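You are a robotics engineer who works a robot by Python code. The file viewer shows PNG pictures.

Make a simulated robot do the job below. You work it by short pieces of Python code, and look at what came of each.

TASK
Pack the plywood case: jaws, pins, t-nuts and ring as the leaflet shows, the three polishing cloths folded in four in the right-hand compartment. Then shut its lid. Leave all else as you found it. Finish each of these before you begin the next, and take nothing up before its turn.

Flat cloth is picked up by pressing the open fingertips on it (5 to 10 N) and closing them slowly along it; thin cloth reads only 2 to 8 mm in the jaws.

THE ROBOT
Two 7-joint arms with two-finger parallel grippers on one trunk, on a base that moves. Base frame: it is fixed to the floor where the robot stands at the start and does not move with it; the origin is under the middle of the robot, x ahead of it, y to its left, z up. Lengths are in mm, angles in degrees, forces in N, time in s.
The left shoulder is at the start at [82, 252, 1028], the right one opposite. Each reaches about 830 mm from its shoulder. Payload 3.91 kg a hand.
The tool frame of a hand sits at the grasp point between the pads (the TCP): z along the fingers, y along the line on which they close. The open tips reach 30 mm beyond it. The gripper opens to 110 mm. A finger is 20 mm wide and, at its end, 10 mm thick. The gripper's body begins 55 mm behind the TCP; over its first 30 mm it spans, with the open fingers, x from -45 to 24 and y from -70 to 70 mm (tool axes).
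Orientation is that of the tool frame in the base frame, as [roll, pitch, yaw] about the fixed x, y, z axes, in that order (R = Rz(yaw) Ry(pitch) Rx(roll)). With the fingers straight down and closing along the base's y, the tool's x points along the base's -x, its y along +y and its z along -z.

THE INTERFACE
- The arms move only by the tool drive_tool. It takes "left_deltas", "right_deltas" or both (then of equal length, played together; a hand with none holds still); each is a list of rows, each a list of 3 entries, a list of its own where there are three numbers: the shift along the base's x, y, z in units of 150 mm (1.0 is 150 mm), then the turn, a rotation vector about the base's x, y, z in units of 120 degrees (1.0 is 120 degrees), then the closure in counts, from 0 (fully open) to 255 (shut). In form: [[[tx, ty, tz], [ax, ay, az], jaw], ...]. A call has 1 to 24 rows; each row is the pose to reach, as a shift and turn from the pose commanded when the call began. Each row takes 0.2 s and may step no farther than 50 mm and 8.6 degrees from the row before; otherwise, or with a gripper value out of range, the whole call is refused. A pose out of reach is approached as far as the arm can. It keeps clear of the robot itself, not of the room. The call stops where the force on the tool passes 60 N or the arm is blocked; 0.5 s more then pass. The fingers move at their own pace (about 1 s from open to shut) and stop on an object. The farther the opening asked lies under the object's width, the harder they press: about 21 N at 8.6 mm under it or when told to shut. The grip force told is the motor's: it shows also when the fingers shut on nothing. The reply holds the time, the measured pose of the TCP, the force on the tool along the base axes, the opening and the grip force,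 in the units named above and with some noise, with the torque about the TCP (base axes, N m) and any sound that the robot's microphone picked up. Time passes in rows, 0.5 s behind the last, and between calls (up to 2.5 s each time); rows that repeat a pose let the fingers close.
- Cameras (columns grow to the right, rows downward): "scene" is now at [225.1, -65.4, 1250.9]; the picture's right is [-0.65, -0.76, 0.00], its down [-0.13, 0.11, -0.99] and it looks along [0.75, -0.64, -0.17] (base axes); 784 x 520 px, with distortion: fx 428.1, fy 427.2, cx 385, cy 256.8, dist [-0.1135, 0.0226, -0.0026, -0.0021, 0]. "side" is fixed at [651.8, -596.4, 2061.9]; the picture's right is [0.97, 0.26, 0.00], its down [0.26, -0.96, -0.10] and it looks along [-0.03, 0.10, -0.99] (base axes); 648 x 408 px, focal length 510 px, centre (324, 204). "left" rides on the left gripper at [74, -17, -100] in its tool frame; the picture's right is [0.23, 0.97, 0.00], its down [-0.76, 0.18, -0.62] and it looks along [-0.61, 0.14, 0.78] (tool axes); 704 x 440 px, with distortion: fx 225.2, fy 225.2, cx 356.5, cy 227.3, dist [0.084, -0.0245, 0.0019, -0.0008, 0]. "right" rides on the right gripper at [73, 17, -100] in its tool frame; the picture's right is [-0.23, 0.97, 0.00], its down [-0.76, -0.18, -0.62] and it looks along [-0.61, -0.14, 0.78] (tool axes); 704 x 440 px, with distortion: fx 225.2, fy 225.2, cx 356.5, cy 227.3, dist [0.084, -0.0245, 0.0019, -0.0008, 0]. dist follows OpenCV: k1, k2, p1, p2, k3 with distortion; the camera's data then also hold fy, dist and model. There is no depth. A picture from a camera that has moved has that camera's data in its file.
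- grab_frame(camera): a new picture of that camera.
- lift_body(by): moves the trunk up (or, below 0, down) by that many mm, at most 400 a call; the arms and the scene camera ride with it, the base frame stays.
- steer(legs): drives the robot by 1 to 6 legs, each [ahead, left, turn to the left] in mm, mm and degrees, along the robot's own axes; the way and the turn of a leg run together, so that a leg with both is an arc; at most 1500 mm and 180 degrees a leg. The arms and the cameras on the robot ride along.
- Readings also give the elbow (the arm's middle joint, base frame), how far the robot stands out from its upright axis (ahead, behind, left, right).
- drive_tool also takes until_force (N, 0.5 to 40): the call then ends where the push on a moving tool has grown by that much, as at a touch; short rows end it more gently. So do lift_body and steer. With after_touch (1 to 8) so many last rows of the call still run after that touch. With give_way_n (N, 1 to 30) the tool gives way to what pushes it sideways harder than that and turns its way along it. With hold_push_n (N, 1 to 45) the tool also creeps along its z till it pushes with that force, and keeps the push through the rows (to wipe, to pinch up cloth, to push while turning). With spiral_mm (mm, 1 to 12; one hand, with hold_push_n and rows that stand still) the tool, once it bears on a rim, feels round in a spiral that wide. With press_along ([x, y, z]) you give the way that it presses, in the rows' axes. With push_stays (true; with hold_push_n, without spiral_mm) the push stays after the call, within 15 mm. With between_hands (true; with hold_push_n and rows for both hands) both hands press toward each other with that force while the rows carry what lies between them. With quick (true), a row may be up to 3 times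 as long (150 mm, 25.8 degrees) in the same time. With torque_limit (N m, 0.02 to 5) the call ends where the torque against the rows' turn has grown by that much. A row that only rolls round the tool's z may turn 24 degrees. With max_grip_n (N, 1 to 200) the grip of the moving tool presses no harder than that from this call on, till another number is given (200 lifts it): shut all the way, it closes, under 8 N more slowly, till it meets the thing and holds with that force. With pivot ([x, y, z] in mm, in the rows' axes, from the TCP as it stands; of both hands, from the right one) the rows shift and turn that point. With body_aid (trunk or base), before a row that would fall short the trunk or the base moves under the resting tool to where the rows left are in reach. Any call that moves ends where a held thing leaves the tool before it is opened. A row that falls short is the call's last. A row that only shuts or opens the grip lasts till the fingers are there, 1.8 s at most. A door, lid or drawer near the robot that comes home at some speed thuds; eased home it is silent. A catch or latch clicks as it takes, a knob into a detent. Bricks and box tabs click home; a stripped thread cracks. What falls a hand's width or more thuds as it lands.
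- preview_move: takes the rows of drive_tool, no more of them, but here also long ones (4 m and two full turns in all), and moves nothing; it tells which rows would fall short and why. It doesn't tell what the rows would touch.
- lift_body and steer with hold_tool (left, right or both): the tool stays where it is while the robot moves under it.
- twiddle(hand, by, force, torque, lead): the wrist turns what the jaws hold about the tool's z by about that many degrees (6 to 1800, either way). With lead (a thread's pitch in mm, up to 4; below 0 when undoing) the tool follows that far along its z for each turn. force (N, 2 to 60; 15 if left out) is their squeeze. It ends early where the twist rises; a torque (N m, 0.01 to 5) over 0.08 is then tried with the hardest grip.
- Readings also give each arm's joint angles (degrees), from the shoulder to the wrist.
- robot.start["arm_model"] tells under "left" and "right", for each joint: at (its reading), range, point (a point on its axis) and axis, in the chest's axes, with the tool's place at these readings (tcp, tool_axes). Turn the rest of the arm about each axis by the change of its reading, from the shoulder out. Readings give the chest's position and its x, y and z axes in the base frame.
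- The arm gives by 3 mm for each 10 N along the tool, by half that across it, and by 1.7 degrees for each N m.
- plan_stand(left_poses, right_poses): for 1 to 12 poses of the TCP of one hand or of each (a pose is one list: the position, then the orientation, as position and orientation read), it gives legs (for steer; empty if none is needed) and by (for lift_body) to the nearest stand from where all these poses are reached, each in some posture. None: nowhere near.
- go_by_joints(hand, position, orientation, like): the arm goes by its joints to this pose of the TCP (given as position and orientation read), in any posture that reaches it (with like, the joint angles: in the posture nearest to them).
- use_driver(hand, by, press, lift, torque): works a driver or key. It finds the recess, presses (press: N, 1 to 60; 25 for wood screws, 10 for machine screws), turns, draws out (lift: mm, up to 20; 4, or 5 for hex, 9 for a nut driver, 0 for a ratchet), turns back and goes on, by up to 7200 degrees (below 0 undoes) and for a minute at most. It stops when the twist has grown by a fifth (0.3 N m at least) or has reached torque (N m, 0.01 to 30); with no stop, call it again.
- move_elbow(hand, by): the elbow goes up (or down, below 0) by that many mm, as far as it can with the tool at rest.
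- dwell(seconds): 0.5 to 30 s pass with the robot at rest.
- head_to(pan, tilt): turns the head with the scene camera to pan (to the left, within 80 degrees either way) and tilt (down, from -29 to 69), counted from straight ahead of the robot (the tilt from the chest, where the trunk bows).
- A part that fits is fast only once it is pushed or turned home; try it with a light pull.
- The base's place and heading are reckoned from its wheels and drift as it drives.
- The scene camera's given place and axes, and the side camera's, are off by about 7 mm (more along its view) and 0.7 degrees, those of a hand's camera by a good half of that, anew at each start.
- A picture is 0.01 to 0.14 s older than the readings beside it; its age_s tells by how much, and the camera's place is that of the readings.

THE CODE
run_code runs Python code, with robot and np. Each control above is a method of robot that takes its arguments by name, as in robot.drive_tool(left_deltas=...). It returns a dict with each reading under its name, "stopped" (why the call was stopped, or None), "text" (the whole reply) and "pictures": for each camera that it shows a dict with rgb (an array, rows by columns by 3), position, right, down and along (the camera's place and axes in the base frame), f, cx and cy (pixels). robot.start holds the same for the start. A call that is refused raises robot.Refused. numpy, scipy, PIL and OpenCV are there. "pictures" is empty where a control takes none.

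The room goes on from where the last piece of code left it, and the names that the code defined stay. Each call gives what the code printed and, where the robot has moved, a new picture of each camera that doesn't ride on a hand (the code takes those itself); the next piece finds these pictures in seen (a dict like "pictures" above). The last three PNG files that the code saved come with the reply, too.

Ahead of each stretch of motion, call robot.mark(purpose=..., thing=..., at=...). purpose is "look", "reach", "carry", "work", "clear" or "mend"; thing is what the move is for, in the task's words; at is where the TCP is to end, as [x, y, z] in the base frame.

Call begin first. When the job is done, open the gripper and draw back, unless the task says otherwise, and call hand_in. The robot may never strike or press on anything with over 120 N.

Request:
begin()

```text
The code runs in /workdir/runs/start0.
clock: 0.0
left_position: [434.0, -36.5, 1213.1]
left_orientation: [-179.6, 0.0, 179.7]
left_wrist_force: [0.0, 0.0, 0.0]
left_wrist_torque: [0.0, 0.0, 0.0]
left_gripper_width: 110.0
left_grasp_force: 0.0
left_joint angles: [166.9, -1.7, -82.3, 58.1, -53.7, 114.8, -109.1]
left_elbow: [324.2, 213.1, 1256.0]
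right_position: [287.5, -320.8, 1242.0]
right_orientation: [-179.7, 0.1, 179.6]
right_wrist_force: [0.0, 0.0, 0.0]
right_wrist_torque: [0.0, 0.0, 0.0]
right_gripper_width: 110.0
right_grasp_force: 0.0
right_joint angles: [49.6, 143.3, 25.6, 100.0, -25.9, 110.4, -151.4]
right_elbow: [35.9, -440.9, 1300.1]
trunk travel left (down, up): [-289.0, 225.0]
robot x, y, heading: [0.3, 0.7, -0.2]
stands out: [480.0, 320.0, 310.0, 520.0]
chest position: [65.8, -0.0, 1039.7]
chest axes: [[0.8271, 0.0, -0.562], [0.0, 1.0, 0.0], [0.562, 0.0, 0.8271]]
head pan, tilt: [-40.4, 9.7]
at 0 s; pictures: scene, side
```

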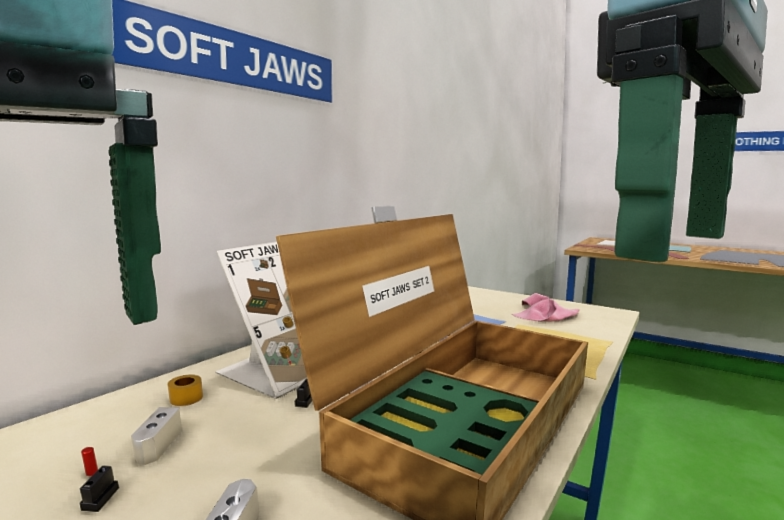

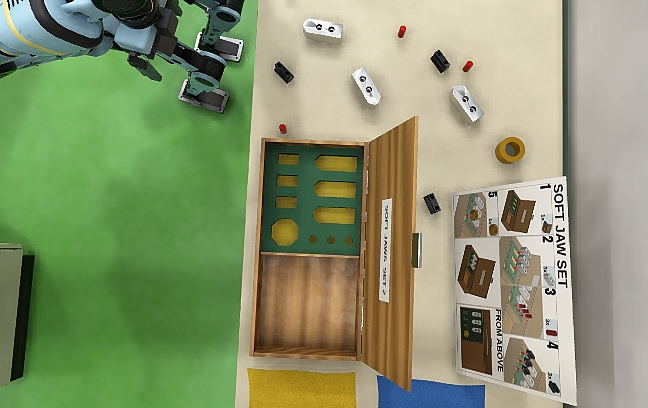

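```python
import cv2, json
from PIL import Image
print(robot.start.keys())
for k,p in robot.start['pictures'].items():
    print(k,{a:(b if a!='rgb' else b.shape) for a,b in p.items()})
print(robot.start['arm_model'])
def save(img,name,s=1,crop=None):
    if crop is not None:
        x0,y0,x1,y1=crop; img=img[y0:y1,x0:x1]
    if s!=1: img=cv2.resize(img,None,fx=s,fy=s,interpolation=cv2.INTER_CUBIC)
    Image.fromarray(np.ascontiguousarray(img)).save(name)
sd=robot.start['pictures']['side']['rgb']
save(np.rot90(sd[170:408,440:590],1),'leaf.png',6)
save(sd,'side.png',2.5)
l=robot.grab_frame(camera='left'); r=robot.grab_frame(camera='right')
print(l.keys())
save(np.vstack([l['pictures']['left']['rgb'],r['pictures']['right']['rgb']]),'hands.png',1.5)
```

```text
dict_keys(['stopped', 'text', 'clock', 'left_position', 'left_orientation', 'left_wrist_force', 'left_wrist_torque', 'left_gripper_width', 'left_grasp_force', 'left_joint angles', 'left_elbow', 'right_position', 'right_orientation', 'right_wrist_force', 'right_wrist_torque', 'right_gripper_width', 'right_grasp_force', 'right_joint angles', 'right_elbow', 'trunk travel left (down, up)', 'robot x, y, heading', 'stands out', 'chest position', 'chest axes', 'head pan, tilt', 'pictures', 'arm_model'])
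scene {'position': array([ 225.1,  -65.4, 1250.9]), 'right': array([-0.6475, -0.7621,  0.    ]), 'down': array([-0.1285,  0.1092, -0.9857]), 'along': array([ 0.7512, -0.6382, -0.1686]), 'f': 428.1, 'cx': 385.0, 'cy': 256.8, 'fy': 427.2, 'dist': array([-0.1135,  0.0226, -0.0026, -0.0021,  0.    ]), 'model': 'radial', 'age_s': 0.017, 'rgb': (520, 784, 3)}
right {'position': array([ 213.7, -302.3, 1342.3]), 'right': array([ 0.2331,  0.9725, -0.0031]), 'down': array([ 0.76  , -0.1802,  0.6244]), 'along': array([ 0.6066, -0.1479, -0.7811]), 'f': 225.2, 'cx': 356.5, 'cy': 227.3, 'fy': 225.2, 'dist': array([ 0.084 , -0.0245,  0.0019, -0.0008,  0.    ]), 'model': 'radial', 'age_s': 0.045, 'rgb': (440, 704, 3)}
left {'position': array([ 360.6,  -54. , 1314.2]), 'right': array([-0.2234,  0.9747, -0.0055]), 'down': array([0.7628, 0.1784, 0.6216]), 'along': array([ 0.6068,  0.1347, -0.7834]), 'f': 225.2, 'cx': 356.5, 'cy': 227.3, 'fy': 225.2, 'dist': array([ 0.084 , -0.0245,  0.0019, -0.0008,  0.    ]), 'model': 'radial', 'age_s': 0.046, 'rgb': (440, 704, 3)}
side {'position': array([ 651.8, -596.4, 2061.9]), 'right': array([0.9652, 0.2614, 0.    ]), 'down': array([ 0.2601, -0.9603, -0.1007]), 'along': array([-0.0263,  0.0972, -0.9949]), 'f': 510.5, 'cx': 324.0, 'cy': 204.0, 'age_s': 0.041, 'rgb': (408, 648, 3)}
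{'left': {'at': [166.87, -1.65, -82.25, 58.11, -53.71, 114.83, -109.05], 'range': [[-66.0, 170.0], [-23.0, 147.0], [-147.0, 147.0], [2.0, 144.0], [-164.0, 164.0], [-115.0, 115.0], [-172.0, 172.0]], 'point': [[20.0, 182.0, 0.0], [20.0, 252.0, 0.0], [42.7, 249.1, 97.2], [91.4, 212.7, 324.1], [99.7, 143.5, 399.6], [100.3, -35.4, 507.5], [131.2, -35.7, 462.0]], 'axis': [[0.0, -1.0, 0.0], [-0.9739, 0.0, 0.2271], [-0.227, 0.0288, -0.9735], [0.9641, -0.1347, -0.2288], [-0.0029, 0.8562, -0.5166], [0.7847, 0.3222, 0.5296], [-0.5613, 0.0069, 0.8275]], 'slides': [False, False, False, False, False, False, False], 'tcp': [206.9, -36.7, 350.3], 'tool_axes': [[-0.8275, 0.0044, -0.5614], [0.0075, 1.0, -0.0033], [0.5613, -0.0069, -0.8275]]}, 'right': {'at': [49.56, 143.29, 25.59, 99.97, -25.88, 110.38, -151.42], 'range': [[-66.0, 170.0], [-23.0, 147.0], [-147.0, 147.0], [2.0, 144.0], [-164.0, 164.0], [-115.0, 115.0], [-172.0, 172.0]], 'point': [[20.0, -182.0, 0.0], [20.0, -252.0, 0.0], [-40.9, -311.7, 51.9], [-171.4, -440.5, 198.7], [-139.4, -412.7, 292.3], [-37.5, -319.8, 449.2], [-6.5, -320.1, 403.7]], 'axis': [[0.0, -1.0, 0.0], [-0.6486, 0.0, -0.7611], [-0.6102, -0.5977, 0.52], [-0.6905, 0.723, 0.0208], [0.4882, 0.4445, 0.7511], [-0.3882, 0.8813, -0.2693], [0.5627, -0.0047, -0.8266]], 'slides': [False, False, False, False, False, False, False], 'tcp': [69.4, -320.7, 292.1], 'tool_axes': [[-0.8266, 0.0068, -0.5628], [0.0083, 1.0, -0.0001], [0.5627, -0.0047, -0.8266]]}}
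dict_keys(['stopped', 'text', 'taken', 'pictures'])
at 0 s; pictures: leaf.png, side.png, hands.png
```

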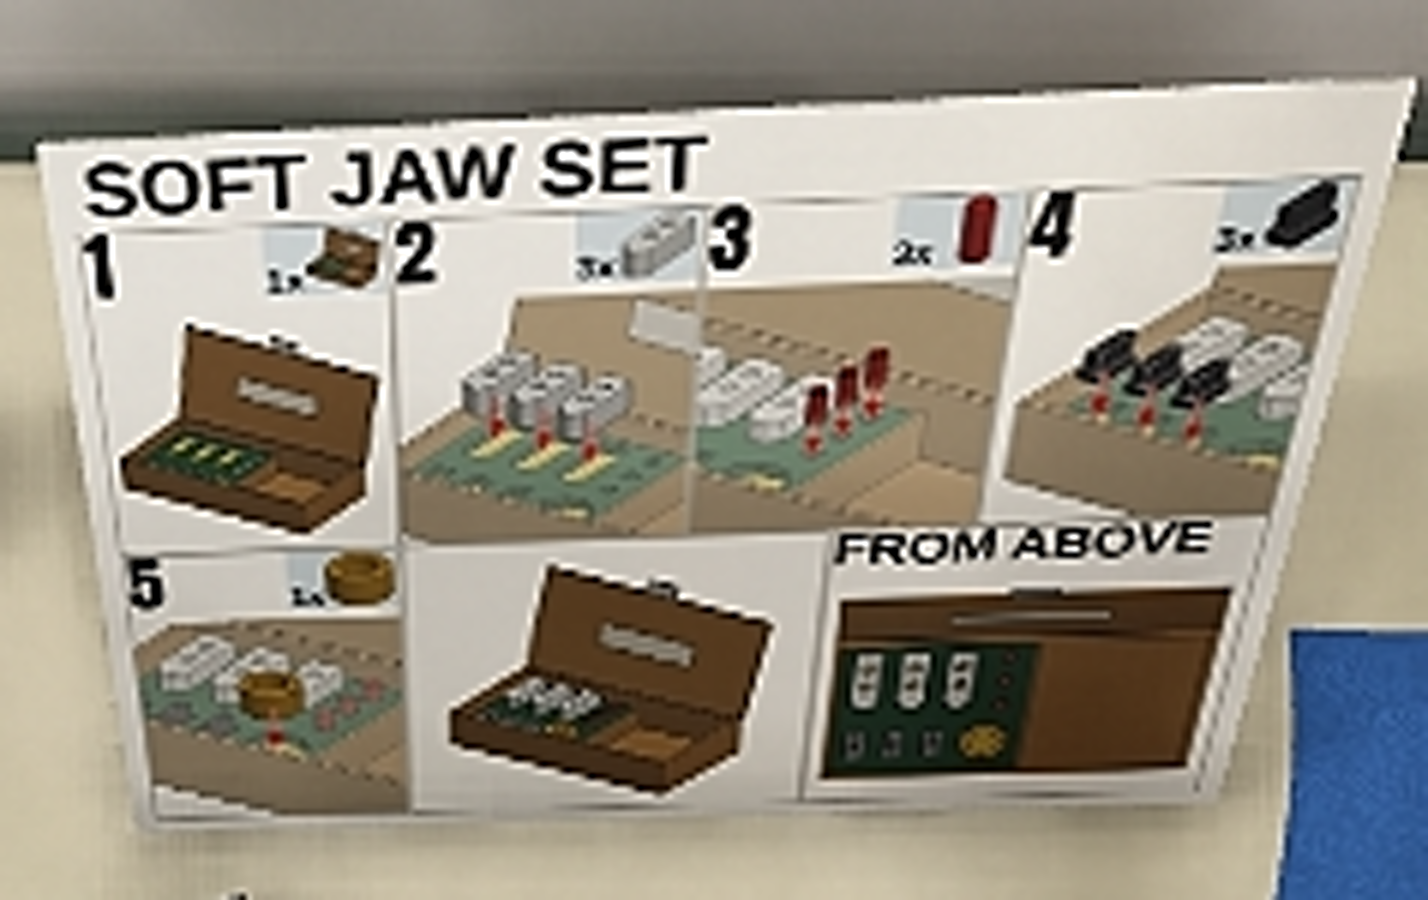

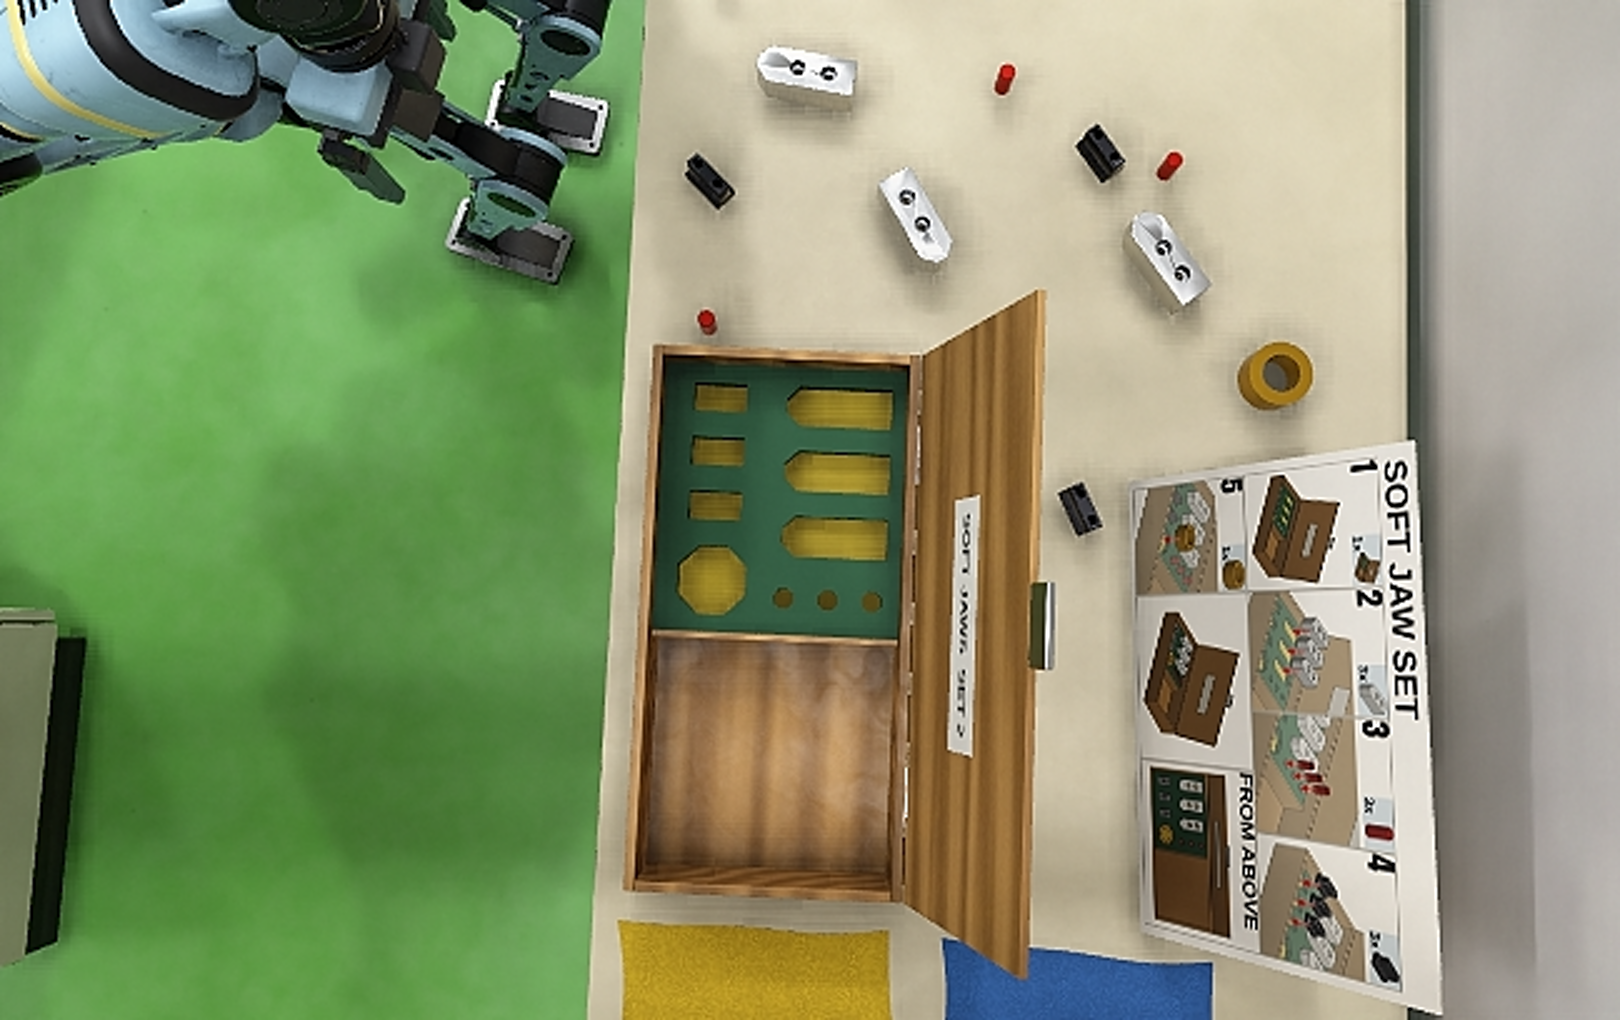

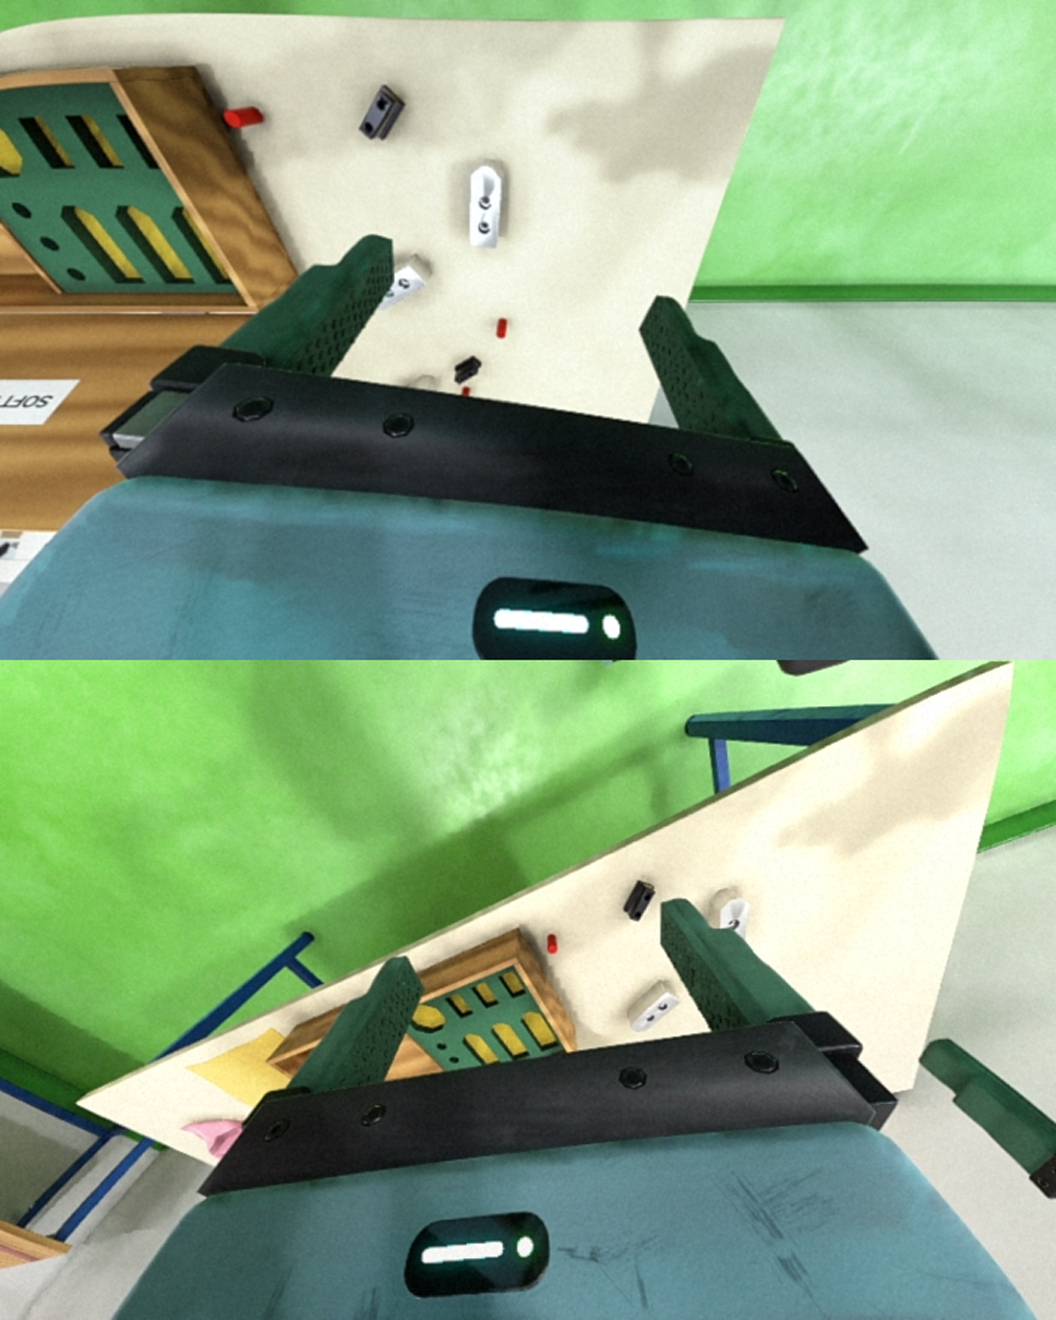

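```python
from scipy.spatial.transform import Rotation as Rot
from scipy.optimize import least_squares
def Kd(p):
    K=np.array([[p['f'],0,p['cx']],[0,p.get('fy',p['f']),p['cy']],[0,0,1.]])
    d=np.array(p.get('dist',np.zeros(5)),float)
    return K,d
def Rc(p):
    M=np.array([p['right'],p['down'],p['along']],float).T
    U,_,V=np.linalg.svd(M); return U@V
def ray(p,u,v):
    K,d=Kd(p)
    n=cv2.undistortPointsIter(np.array([[[u,v]]],float),K,d,None,None,(3,100,1e-9))[0,0]
    r=Rc(p)@np.array([n[0],n[1],1.]); return r/np.linalg.norm(r)
def onz(p,u,v,z):
    r=ray(p,u,v); o=np.array(p['position'],float); return o+r*(z-o[2])/r[2]
def proj(p,P):
    K,d=Kd(p); P=np.atleast_2d(np.array(P,float))
    Q=(P-np.array(p['position']))@Rc(p)
    x=Q[:,0]/Q[:,2]; y=Q[:,1]/Q[:,2]; r2=x*x+y*y
    k=1+d[0]*r2+d[1]*r2**2+d[4]*r2**3
    xd=x*k+2*d[2]*x*y+d[3]*(r2+2*x*x); yd=y*k+d[2]*(r2+2*y*y)+2*d[3]*x*y
    return np.stack([K[0,0]*xd+K[0,2],K[1,1]*yd+K[1,2]],1)
def tri(obs):
    A=np.zeros((3,3));b=np.zeros(3)
    for p,u,v in obs:
        r=ray(p,u,v);M=np.eye(3)-np.outer(r,r);A+=M;b+=M@np.array(p['position'])
    X=np.linalg.solve(A,b)
    res=[np.linalg.norm(np.cross(X-np.array(p['position']),ray(p,u,v))) for p,u,v in obs]
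    return X.round(1),np.round(res,1)
def grab(c): return robot.grab_frame(camera=c)['pictures'][c]
def gavg(c,n=4):
    ps=[grab(c) for i in range(n)]
    p=dict(ps[-1]); p['rgb']=np.mean([q['rgb'].astype(float) for q in ps],0).round().astype(np.uint8); return p
def zoom(p,crop,s,name=None,step=10,pts=None,gamma=1.0):
    img=p['rgb'] if isinstance(p,dict) else p
    x0,y0,x1,y1=crop
    im=img[y0:y1,x0:x1]
    if gamma!=1: im=(255*(im/255.)**gamma).astype(np.uint8)
    im=cv2.resize(im,None,fx=s,fy=s,interpolation=cv2.INTER_CUBIC).copy()
    f=lambda u,v:(int(round((u-x0+.5)*s-.5)),int(round((v-y0+.5)*s-.5)))
    for u in range((x0//step+1)*step,x1,step):
        a=f(u,y0); cv2.line(im,(a[0],0),(a[0],8),(255,0,255),1); 
        if u%(2*step)==0: cv2.putText(im,str(u),(a[0]-12,20),0,.4,(255,0,255),1)
    for v in range((y0//step+1)*step,y1,step):
        a=f(x0,v); cv2.line(im,(0,a[1]),(8,a[1]),(255,0,255),1)
        if v%(2*step)==0: cv2.putText(im,str(v),(10,a[1]+4),0,.4,(255,0,255),1)
    if pts is not None:
        for u,v in pts: cv2.circle(im,f(u,v),2,(255,0,255),-1)
    if name: Image.fromarray(im).save(name)
    return im
S0=gavg('side',6); C0=gavg('scene',6); L0=gavg('left',6); R0=gavg('right',6)
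zoom(S0,(240,0,540,260),5,'a.png'); zoom(C0,(40,190,660,520),2.5,'b.png',20); zoom(L0,(0,0,380,290),4,'c.png')
```

```text
at 0 s; pictures: a.png, b.png, c.png
```

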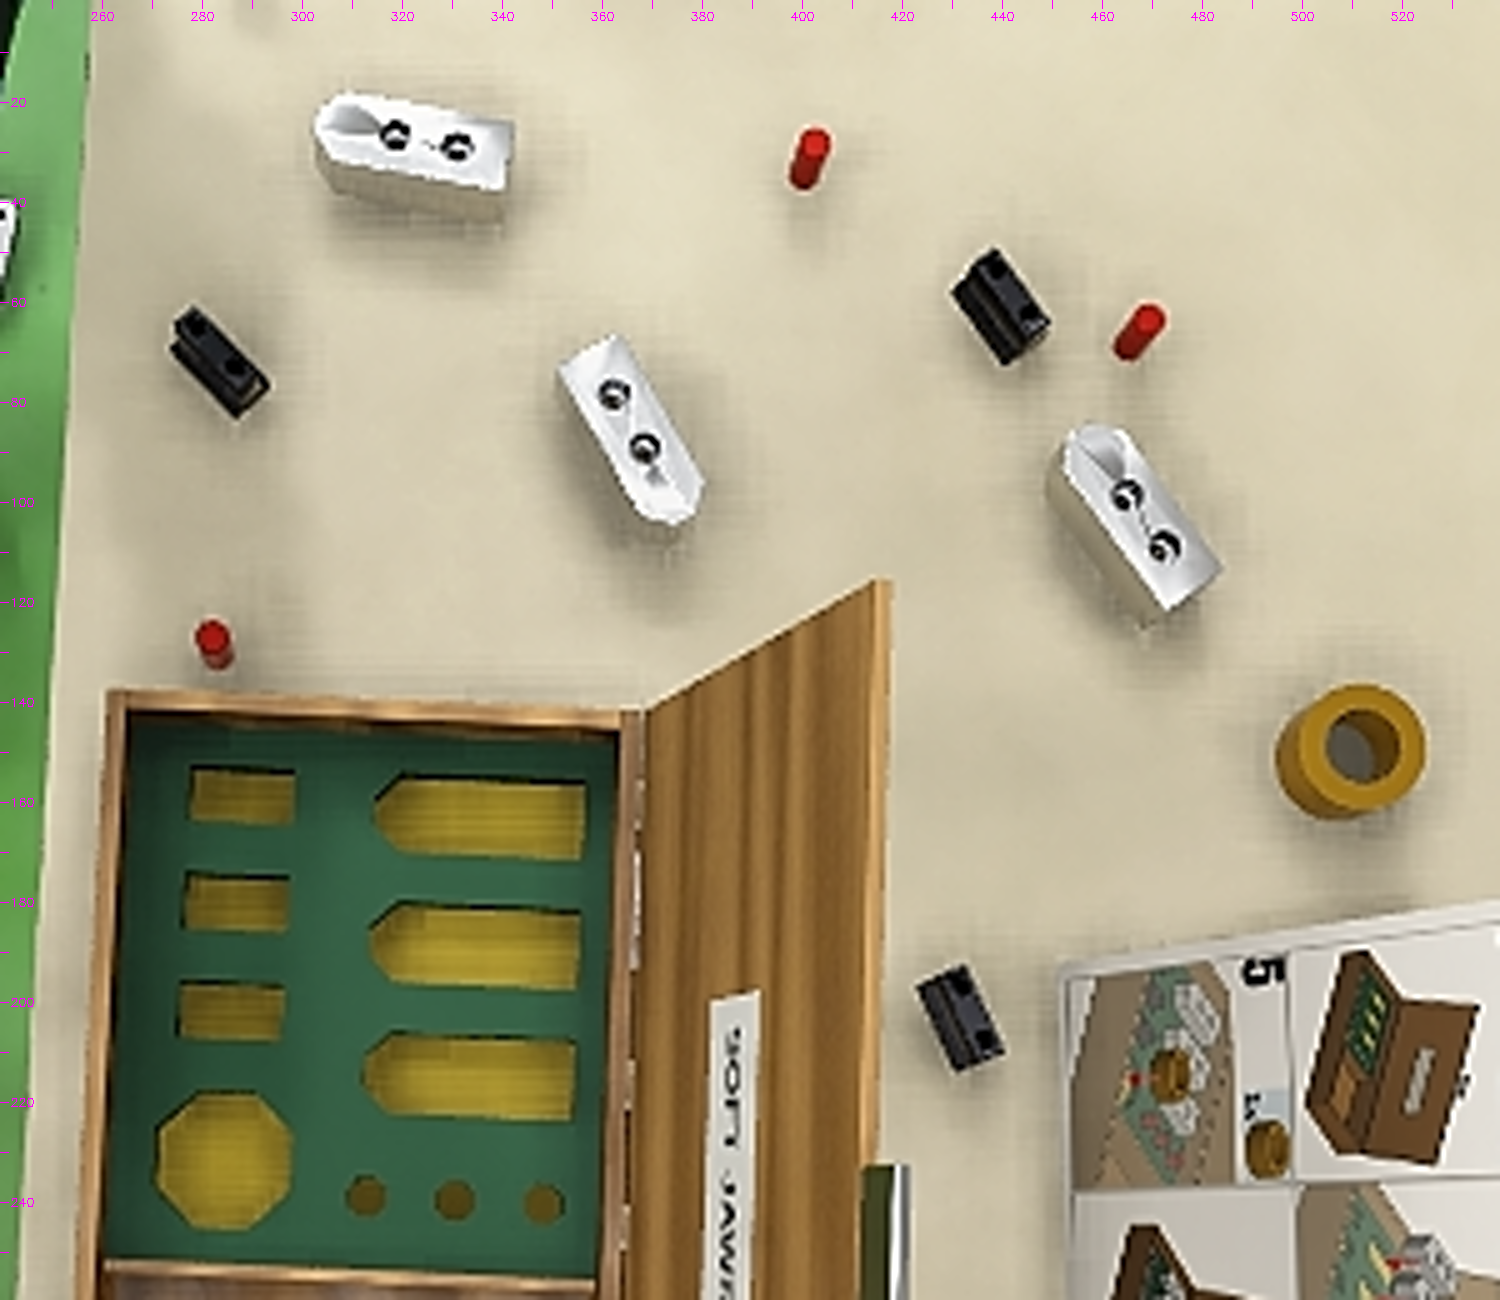

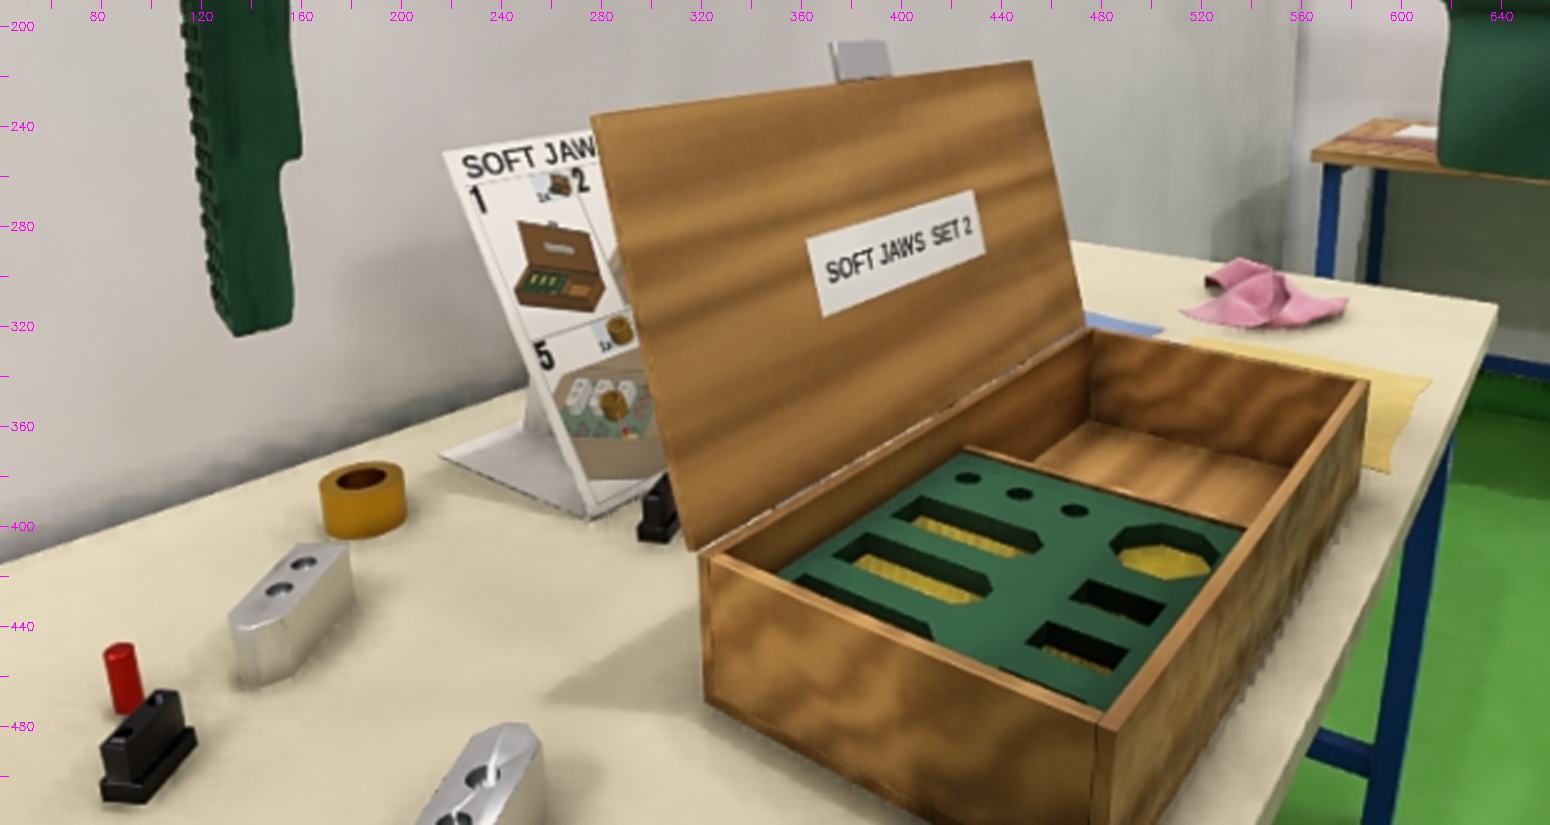

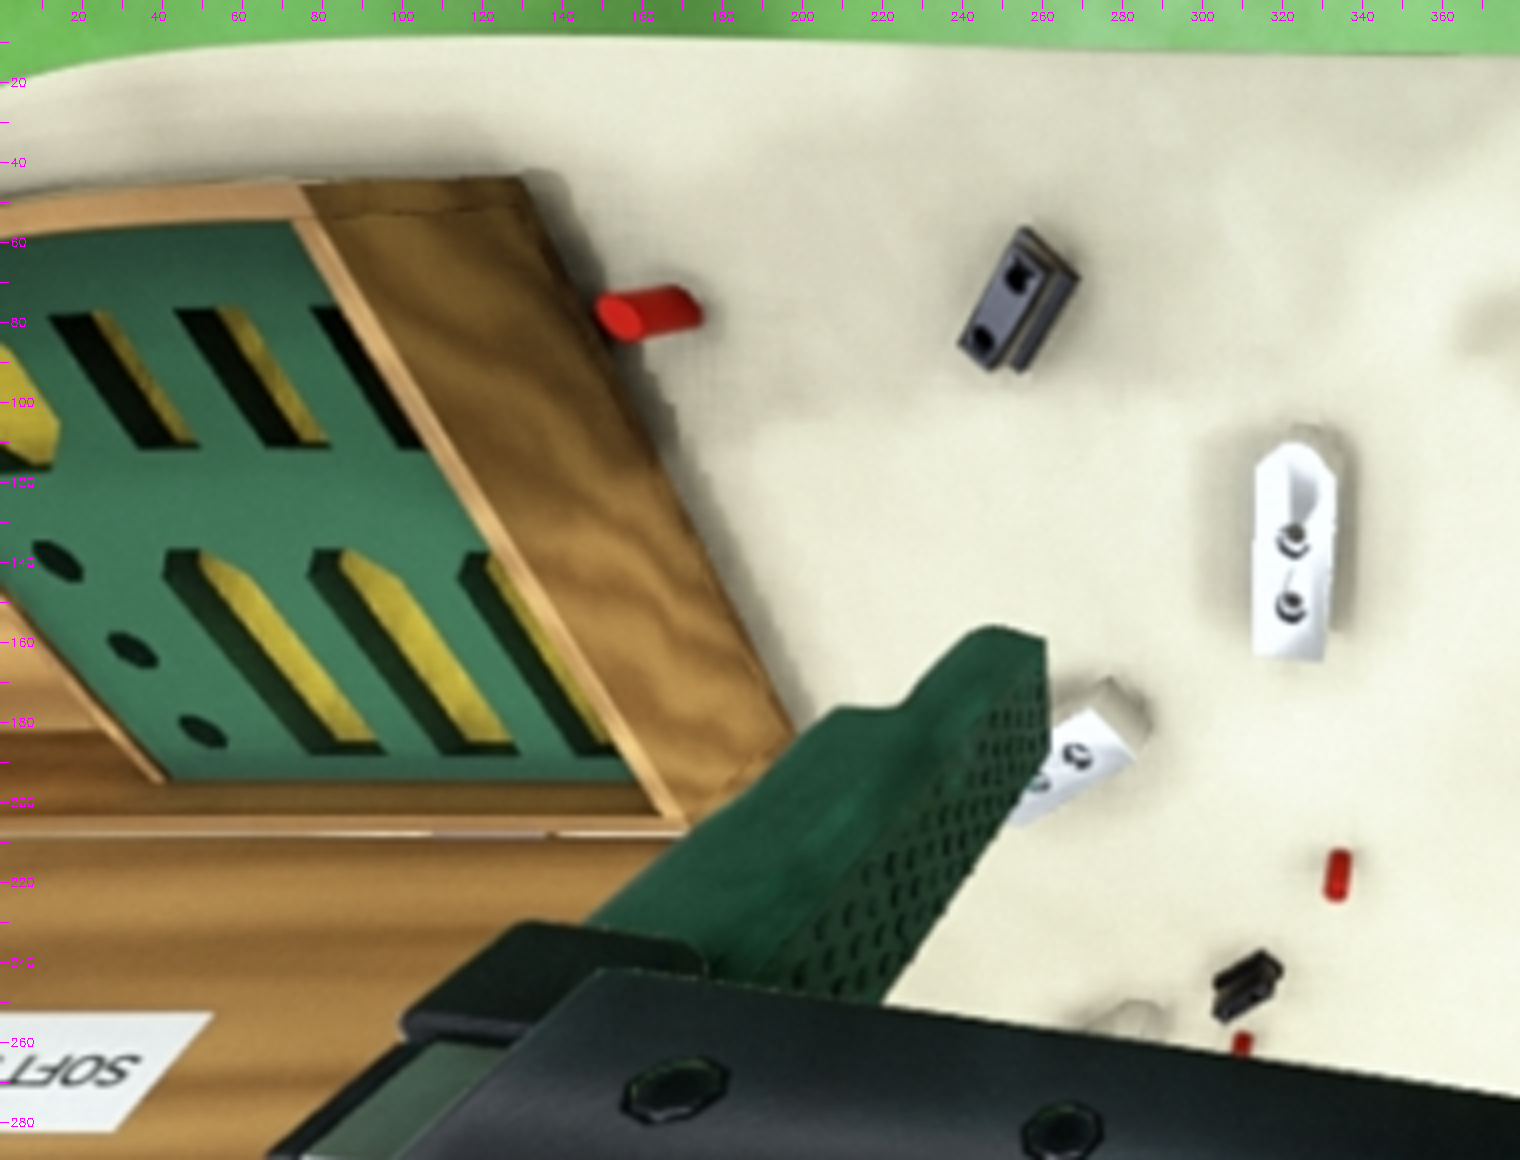

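```python
def zp(x,y,crop,s): return (crop[0]+(x+.5)/s-.5, crop[1]+(y+.5)/s-.5)
s_=lambda x,y:(S0,)+zp(x,y,(240,0),5)
c_=lambda x,y:(C0,)+zp(x,y,(40,190),2.5)
l_=lambda x,y:(L0,)+zp(x,y,(0,0),4)
pts={
'rim FL':[s_(108,690),c_(1114,729),l_(300,183)],
'rim BL':[s_(641,710),c_(699,554),l_(689,832)],
'bot FL':[l_(523,177)],
'pinhole1':[s_(366,1196),c_(1074,510),l_(58,561)],
'pinhole2':[s_(454,1200),c_(1019,493),l_(133,650)],
'pinhole3':[s_(544,1204),c_(968,478),l_(203,732)],
'pinA top':[s_(212,636),l_(620,318)],
'pinB top':[s_(816,142),l_(1335,893)],
'pinC top':[s_(1150,318),c_(119,649)],
'jawA h1':[s_(395,134),l_(1293,541)],
'jawA h2':[s_(457,147),l_(1291,607)],
'jawB h1':[s_(614,394),l_(1077,755),c_(452,822)],
'jawB h2':[s_(645,447),c_(483,776)],
'jawC h1':[s_(1126,495),c_(279,589)],
'jawC h2':[s_(1165,547),c_(303,563)],
'ring':[s_(1362,747),c_(361,478)],
'lid TL':[s_(882,580),c_(595,116)],
'tA h1':[s_(197,327),l_(1019,276)],
'tA h2':[s_(235,367),l_(983,339)],
}
for k,o in pts.items():
    if len(o)>1: print(k,*tri(o))
zoom(S0,(230,120,600,408),4,'a.png'); zoom(R0,(20,120,540,360),3,'b.png')
```

```text
rim FL [ 445.9 -383.9  952.9] [4.4 3.1 1.6]
rim BL [ 675.9 -332.5  953.1] [5.1 1.1 4.1]
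pinhole1 [ 614.4 -569.   921.9] [4.2 2.8 1.7]
pinhole2 [ 652.8 -560.5  921.8] [4.1 2.4 2.4]
pinhole3 [ 691.7 -552.1  921.5] [4.6 2.4 2.5]
pinA top [ 477.2 -335.8  900.9] [3. 3.]
pinB top [689.  -32.9 895.5] [5.9 5.9]
pinC top [865.  -71.3 896.4] [1. 1.]
jawA h1 [495.3 -83.1 904.6] [4.7 4.7]
jawA h2 [525.  -80.5 901.4] [4.7 4.7]
jawB h1 [ 627.4 -176.7  899.4] [4.5 5.1 0.7]
jawB h2 [ 649.9 -196.3  898.9] [2.5 2.5]
jawC h1 [ 873.6 -158.7  899.8] [0.8 0.8]
jawC h2 [ 897.  -178.1  899.8] [0.7 0.7]
ring [1008.5 -244.8  895.5] [0.4 0.4]
lid TL [ 743.4 -318.3 1183.4] [1.2 1.2]
tA h1 [ 429.  -194.2  897.6] [3.9 3.9]
tA h2 [ 452.  -208.6  898.5] [3.6 3.6]
at 0 s; pictures: a.png, b.png
```

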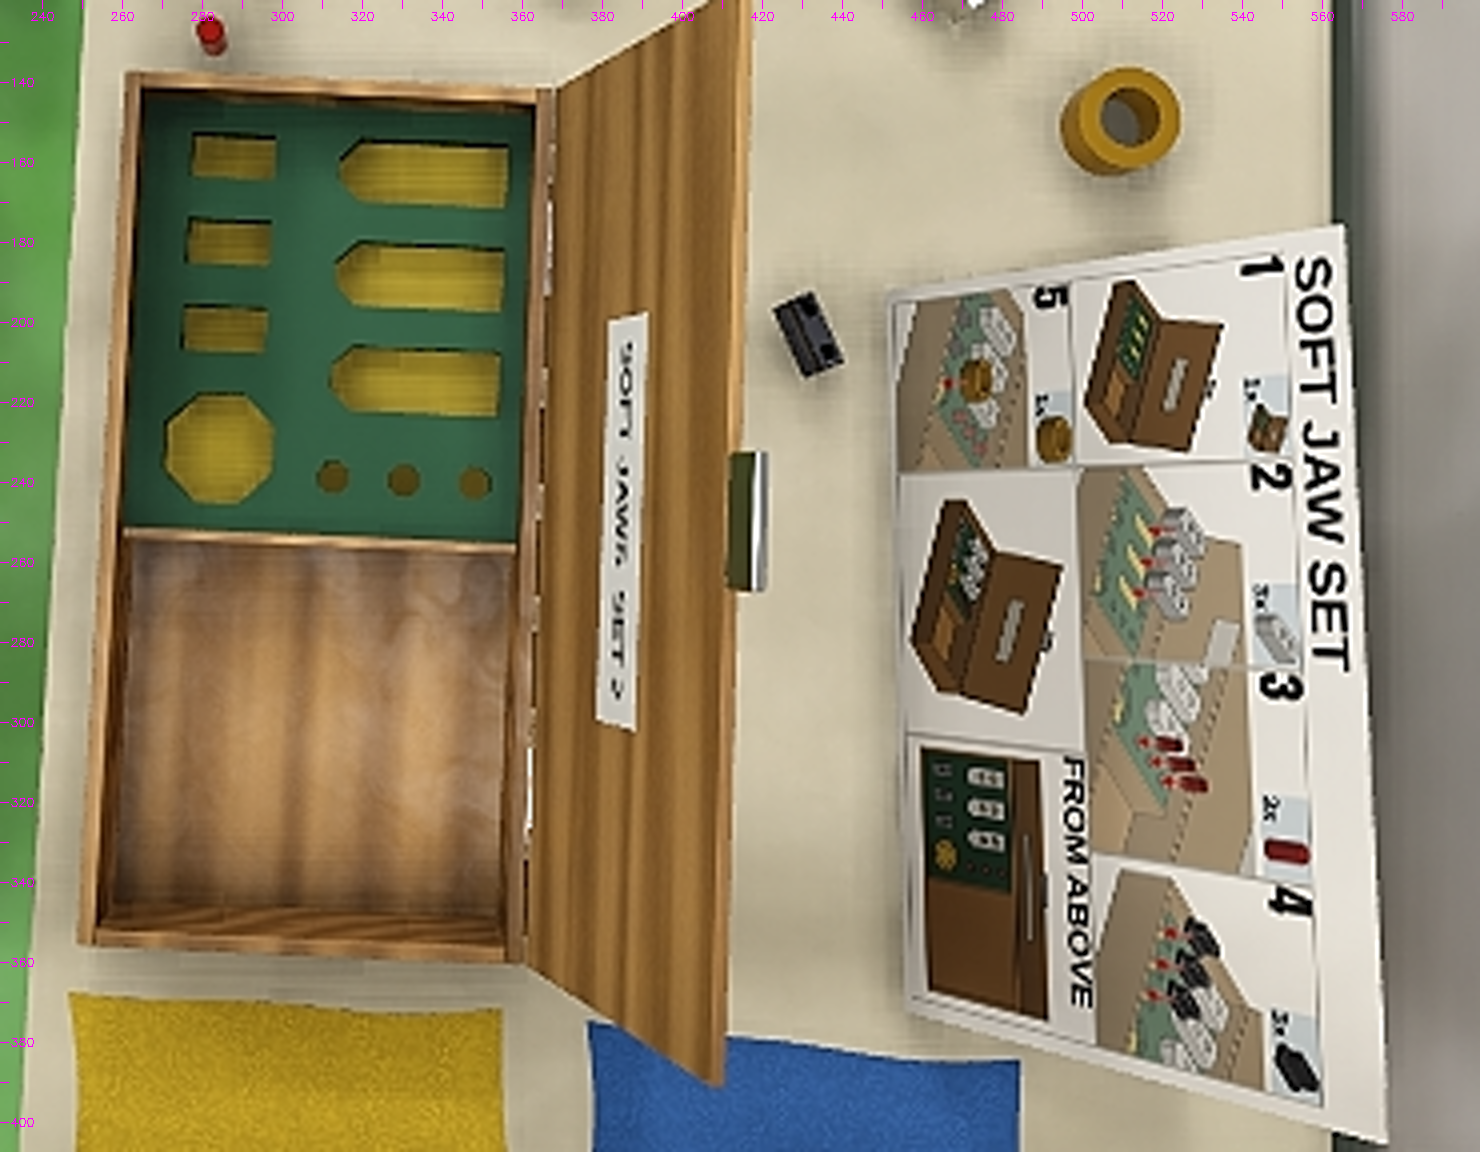

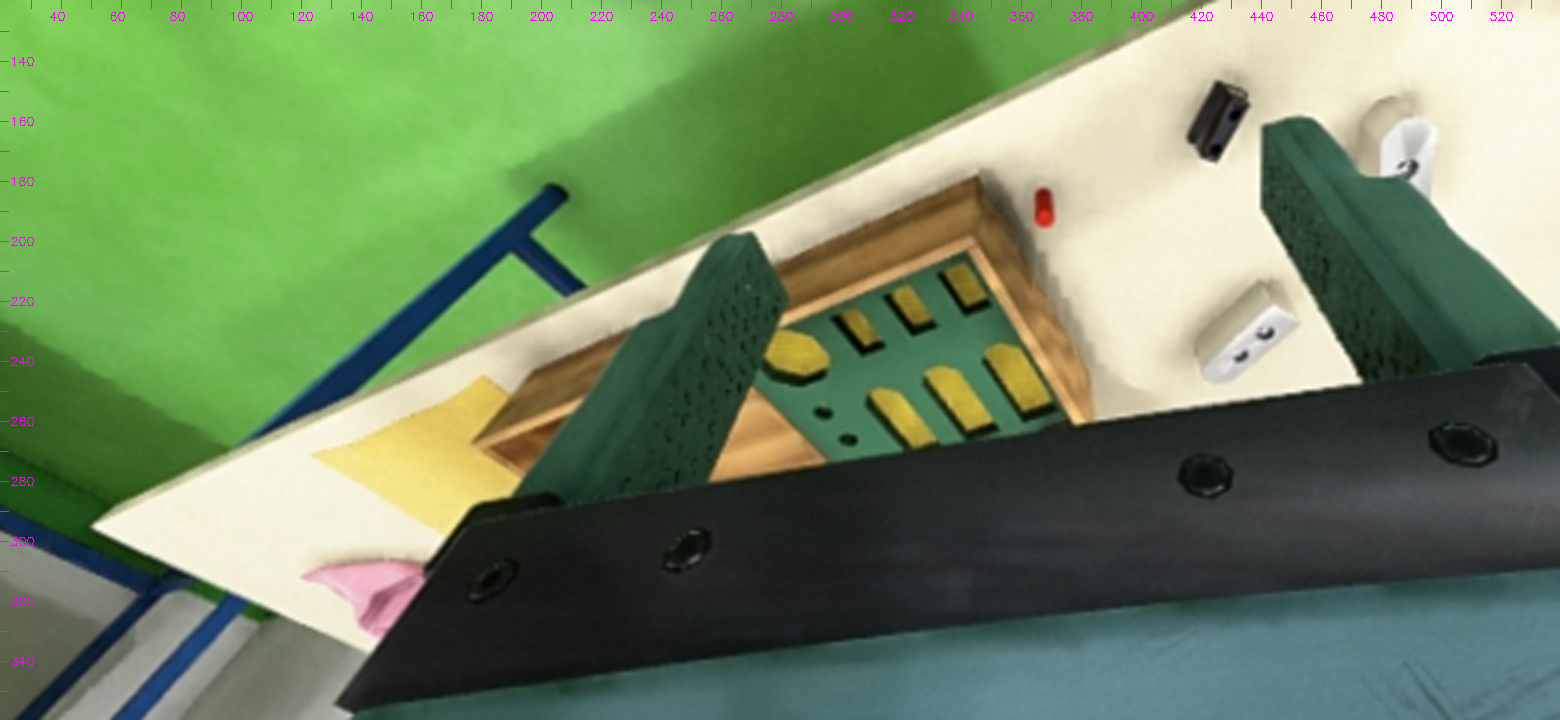

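```python
r_=lambda x,y:(R0,)+zp(x,y,(20,120),3)
s2_=lambda x,y:(S0,)+zp(x,y,(230,120),4)
pts['rim FL'].append(r_(971,238)); pts['bot FL'].append(r_(977,177))
pts['pinhole1'].append(r_(823,412)); pts['pinhole2'].append(r_(848,440))
pts['pinA top'].append(r_(1045,218)); pts['jawB h1'].append(r_(1265,333)); pts['jawB h2'].append(r_(1241,355))
pts['tA h1'].append(r_(1236,114)); pts['tA h2'].append(r_(1215,150)); pts['jawA h1'].append(r_(1408,169))
pts['rim FR']=[s2_(78,944),c_(1369,380),r_(472,443)]
pts['rim BR']=[s2_(523,964),c_(1093,327)]
pts['lid TR']=[s2_(712,1083),c_(1031,61)]
pts['bot BL']=[c_(705,701),l_(797,728)]
del pts['bot BL']
pts['yel NL']=[s2_(69,994),c_(1390,472),r_(485,376)]
pts['yel NR']=[c_(1432,380),r_(313,455)]
pts['tab NR']=[c_(1497,305),r_(92,526)]
pts['leaf TL']=[s2_(1343,226),c_(443,152)]
pts['leaf BL']=[s2_(887,291),c_(590,519)]
cams={'S':S0,'C':C0,'L':L0,'R':R0}
def adj(p,d):
    q=dict(p); M=Rot.from_rotvec(np.radians(d[3:6])).as_matrix()@Rc(p)
    q['position']=np.array(p['position'])+d[:3]; q['right'],q['down'],q['along']=M.T; return q
names=list(pts); X0=np.array([tri(pts[k])[0] for k in names])
cid={id(v):i for i,v in enumerate(cams.values())}
sig=np.array([[5,5,5,.45,.45,.45]]*2+[[3.5,3.5,3.5,.35,.35,.35]]*2)
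def res(x):
    D=x[:24].reshape(4,6); X=x[24:].reshape(-1,3); cs=[adj(c,d) for c,d in zip(cams.values(),D)]
    r=[(D/sig).ravel()]
    for k,P in zip(names,X):
        for p,u,v in pts[k]: r.append((proj(cs[cid[id(p)]],P)[0]-[u,v])/.5)
    return np.concatenate(r)
sol=least_squares(res,np.r_[np.zeros(24),X0.ravel()],loss='soft_l1')
D0=sol.x[:24].reshape(4,6); print(D0.round(2), np.abs(sol.fun[24:]).mean())
XW=dict(zip(names,sol.x[24:].reshape(-1,3)))
d=XW['rim FR']-XW['rim FL']; print('ang',np.degrees(np.arctan2(d[0],-d[1])),np.linalg.norm(d))
d=XW['rim BL']-XW['rim FL']; print('ang',np.degrees(np.arctan2(d[1],d[0])),np.linalg.norm(d))
TH=12.7
Rz=lambda a:Rot.from_euler('z',a,degrees=True).as_matrix()
for k,P in XW.items(): print(k,P.round(1),(Rz(-TH)@P).round(1))
S0a=adj(S0,D0[0]);C0a=adj(C0,D0[1]);L0a=adj(L0,D0[2]);R0a=adj(R0,D0[3])
```

```text
[[-4.16 -2.17  0.07 -0.24 -0.    0.06]
 [ 3.26 -3.38 -8.51  0.1   0.18 -0.03]
 [ 0.34  2.    1.26  0.26  0.33 -0.03]
 [-0.11  0.62  0.92 -0.26 -0.1   0.23]] 0.3112627655305602
ang 12.733140588333582 474.9625536776314
ang 12.715539981610778 236.4285100039822
rim FL [ 444.4 -386.9  945.3] [ 348.4 -475.2  945.3]
rim BL [ 675.  -334.9  944.9] [ 584.9 -475.1  944.9]
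bot FL [ 444.1 -386.4  853.6] [ 348.3 -474.6  853.6]
pinhole1 [ 614.  -573.6  912.3] [ 472.9 -694.6  912.3]
pinhole2 [ 652.8 -564.8  912.4] [ 512.6 -694.5  912.4]
pinhole3 [ 691.6 -556.2  911.9] [ 552.4 -694.7  911.9]
pinA top [ 474.4 -339.6  890.5] [ 388.1 -435.6  890.5]
pinB top [686.9 -33.  889.6] [ 662.9 -183.2  889.6]
pinC top [861.6 -75.1 888.5] [ 824.  -262.7  888.5]
jawA h1 [492.8 -83.  892.9] [ 462.5 -189.3  892.9]
jawA h2 [522.9 -80.6 891.8] [ 492.4 -193.5  891.8]
jawB h1 [ 625.8 -178.1  892.4] [ 571.4 -311.4  892.4]
jawB h2 [ 646.  -199.6  892.2] [ 586.3 -336.7  892.2]
jawC h1 [ 870.7 -161.9  891.2] [ 813.8 -349.4  891.2]
jawC h2 [ 894.4 -181.2  890.9] [ 832.7 -373.4  890.9]
ring [1007.1 -247.9  885.3] [ 928.  -463.3  885.3]
lid TL [ 740.5 -320.2 1173.1] [ 652.  -475.2 1173.1]
tA h1 [ 425.5 -196.3  886. ] [ 372. -285.  886.]
tA h2 [ 449.1 -210.9  886.6] [ 391.7 -304.4  886.6]
rim FR [ 549.1 -850.2  945.7] [ 348.7 -950.1  945.7]
rim BR [ 779.6 -799.   944.1] [ 584.9 -950.8  944.1]
lid TR [ 843.  -783.5 1174.3] [ 650.2 -949.7 1174.3]
yel NL [ 543.9 -898.9  854.7] [ 333.  -996.5  854.7]
yel NR [  604.1 -1141.3   853.1] [  338.5 -1246.2   853.1]
tab NR [  656.1 -1492.5   845.5] [  311.9 -1600.3   845.5]
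leaf TL [1045.2 -340.7 1114.6] [ 944.7 -562.2 1114.6]
leaf BL [ 901.2 -379.   854.8] [ 795.8 -567.8  854.8]
at 0 s; pictures: none, as the robot has not moved
```

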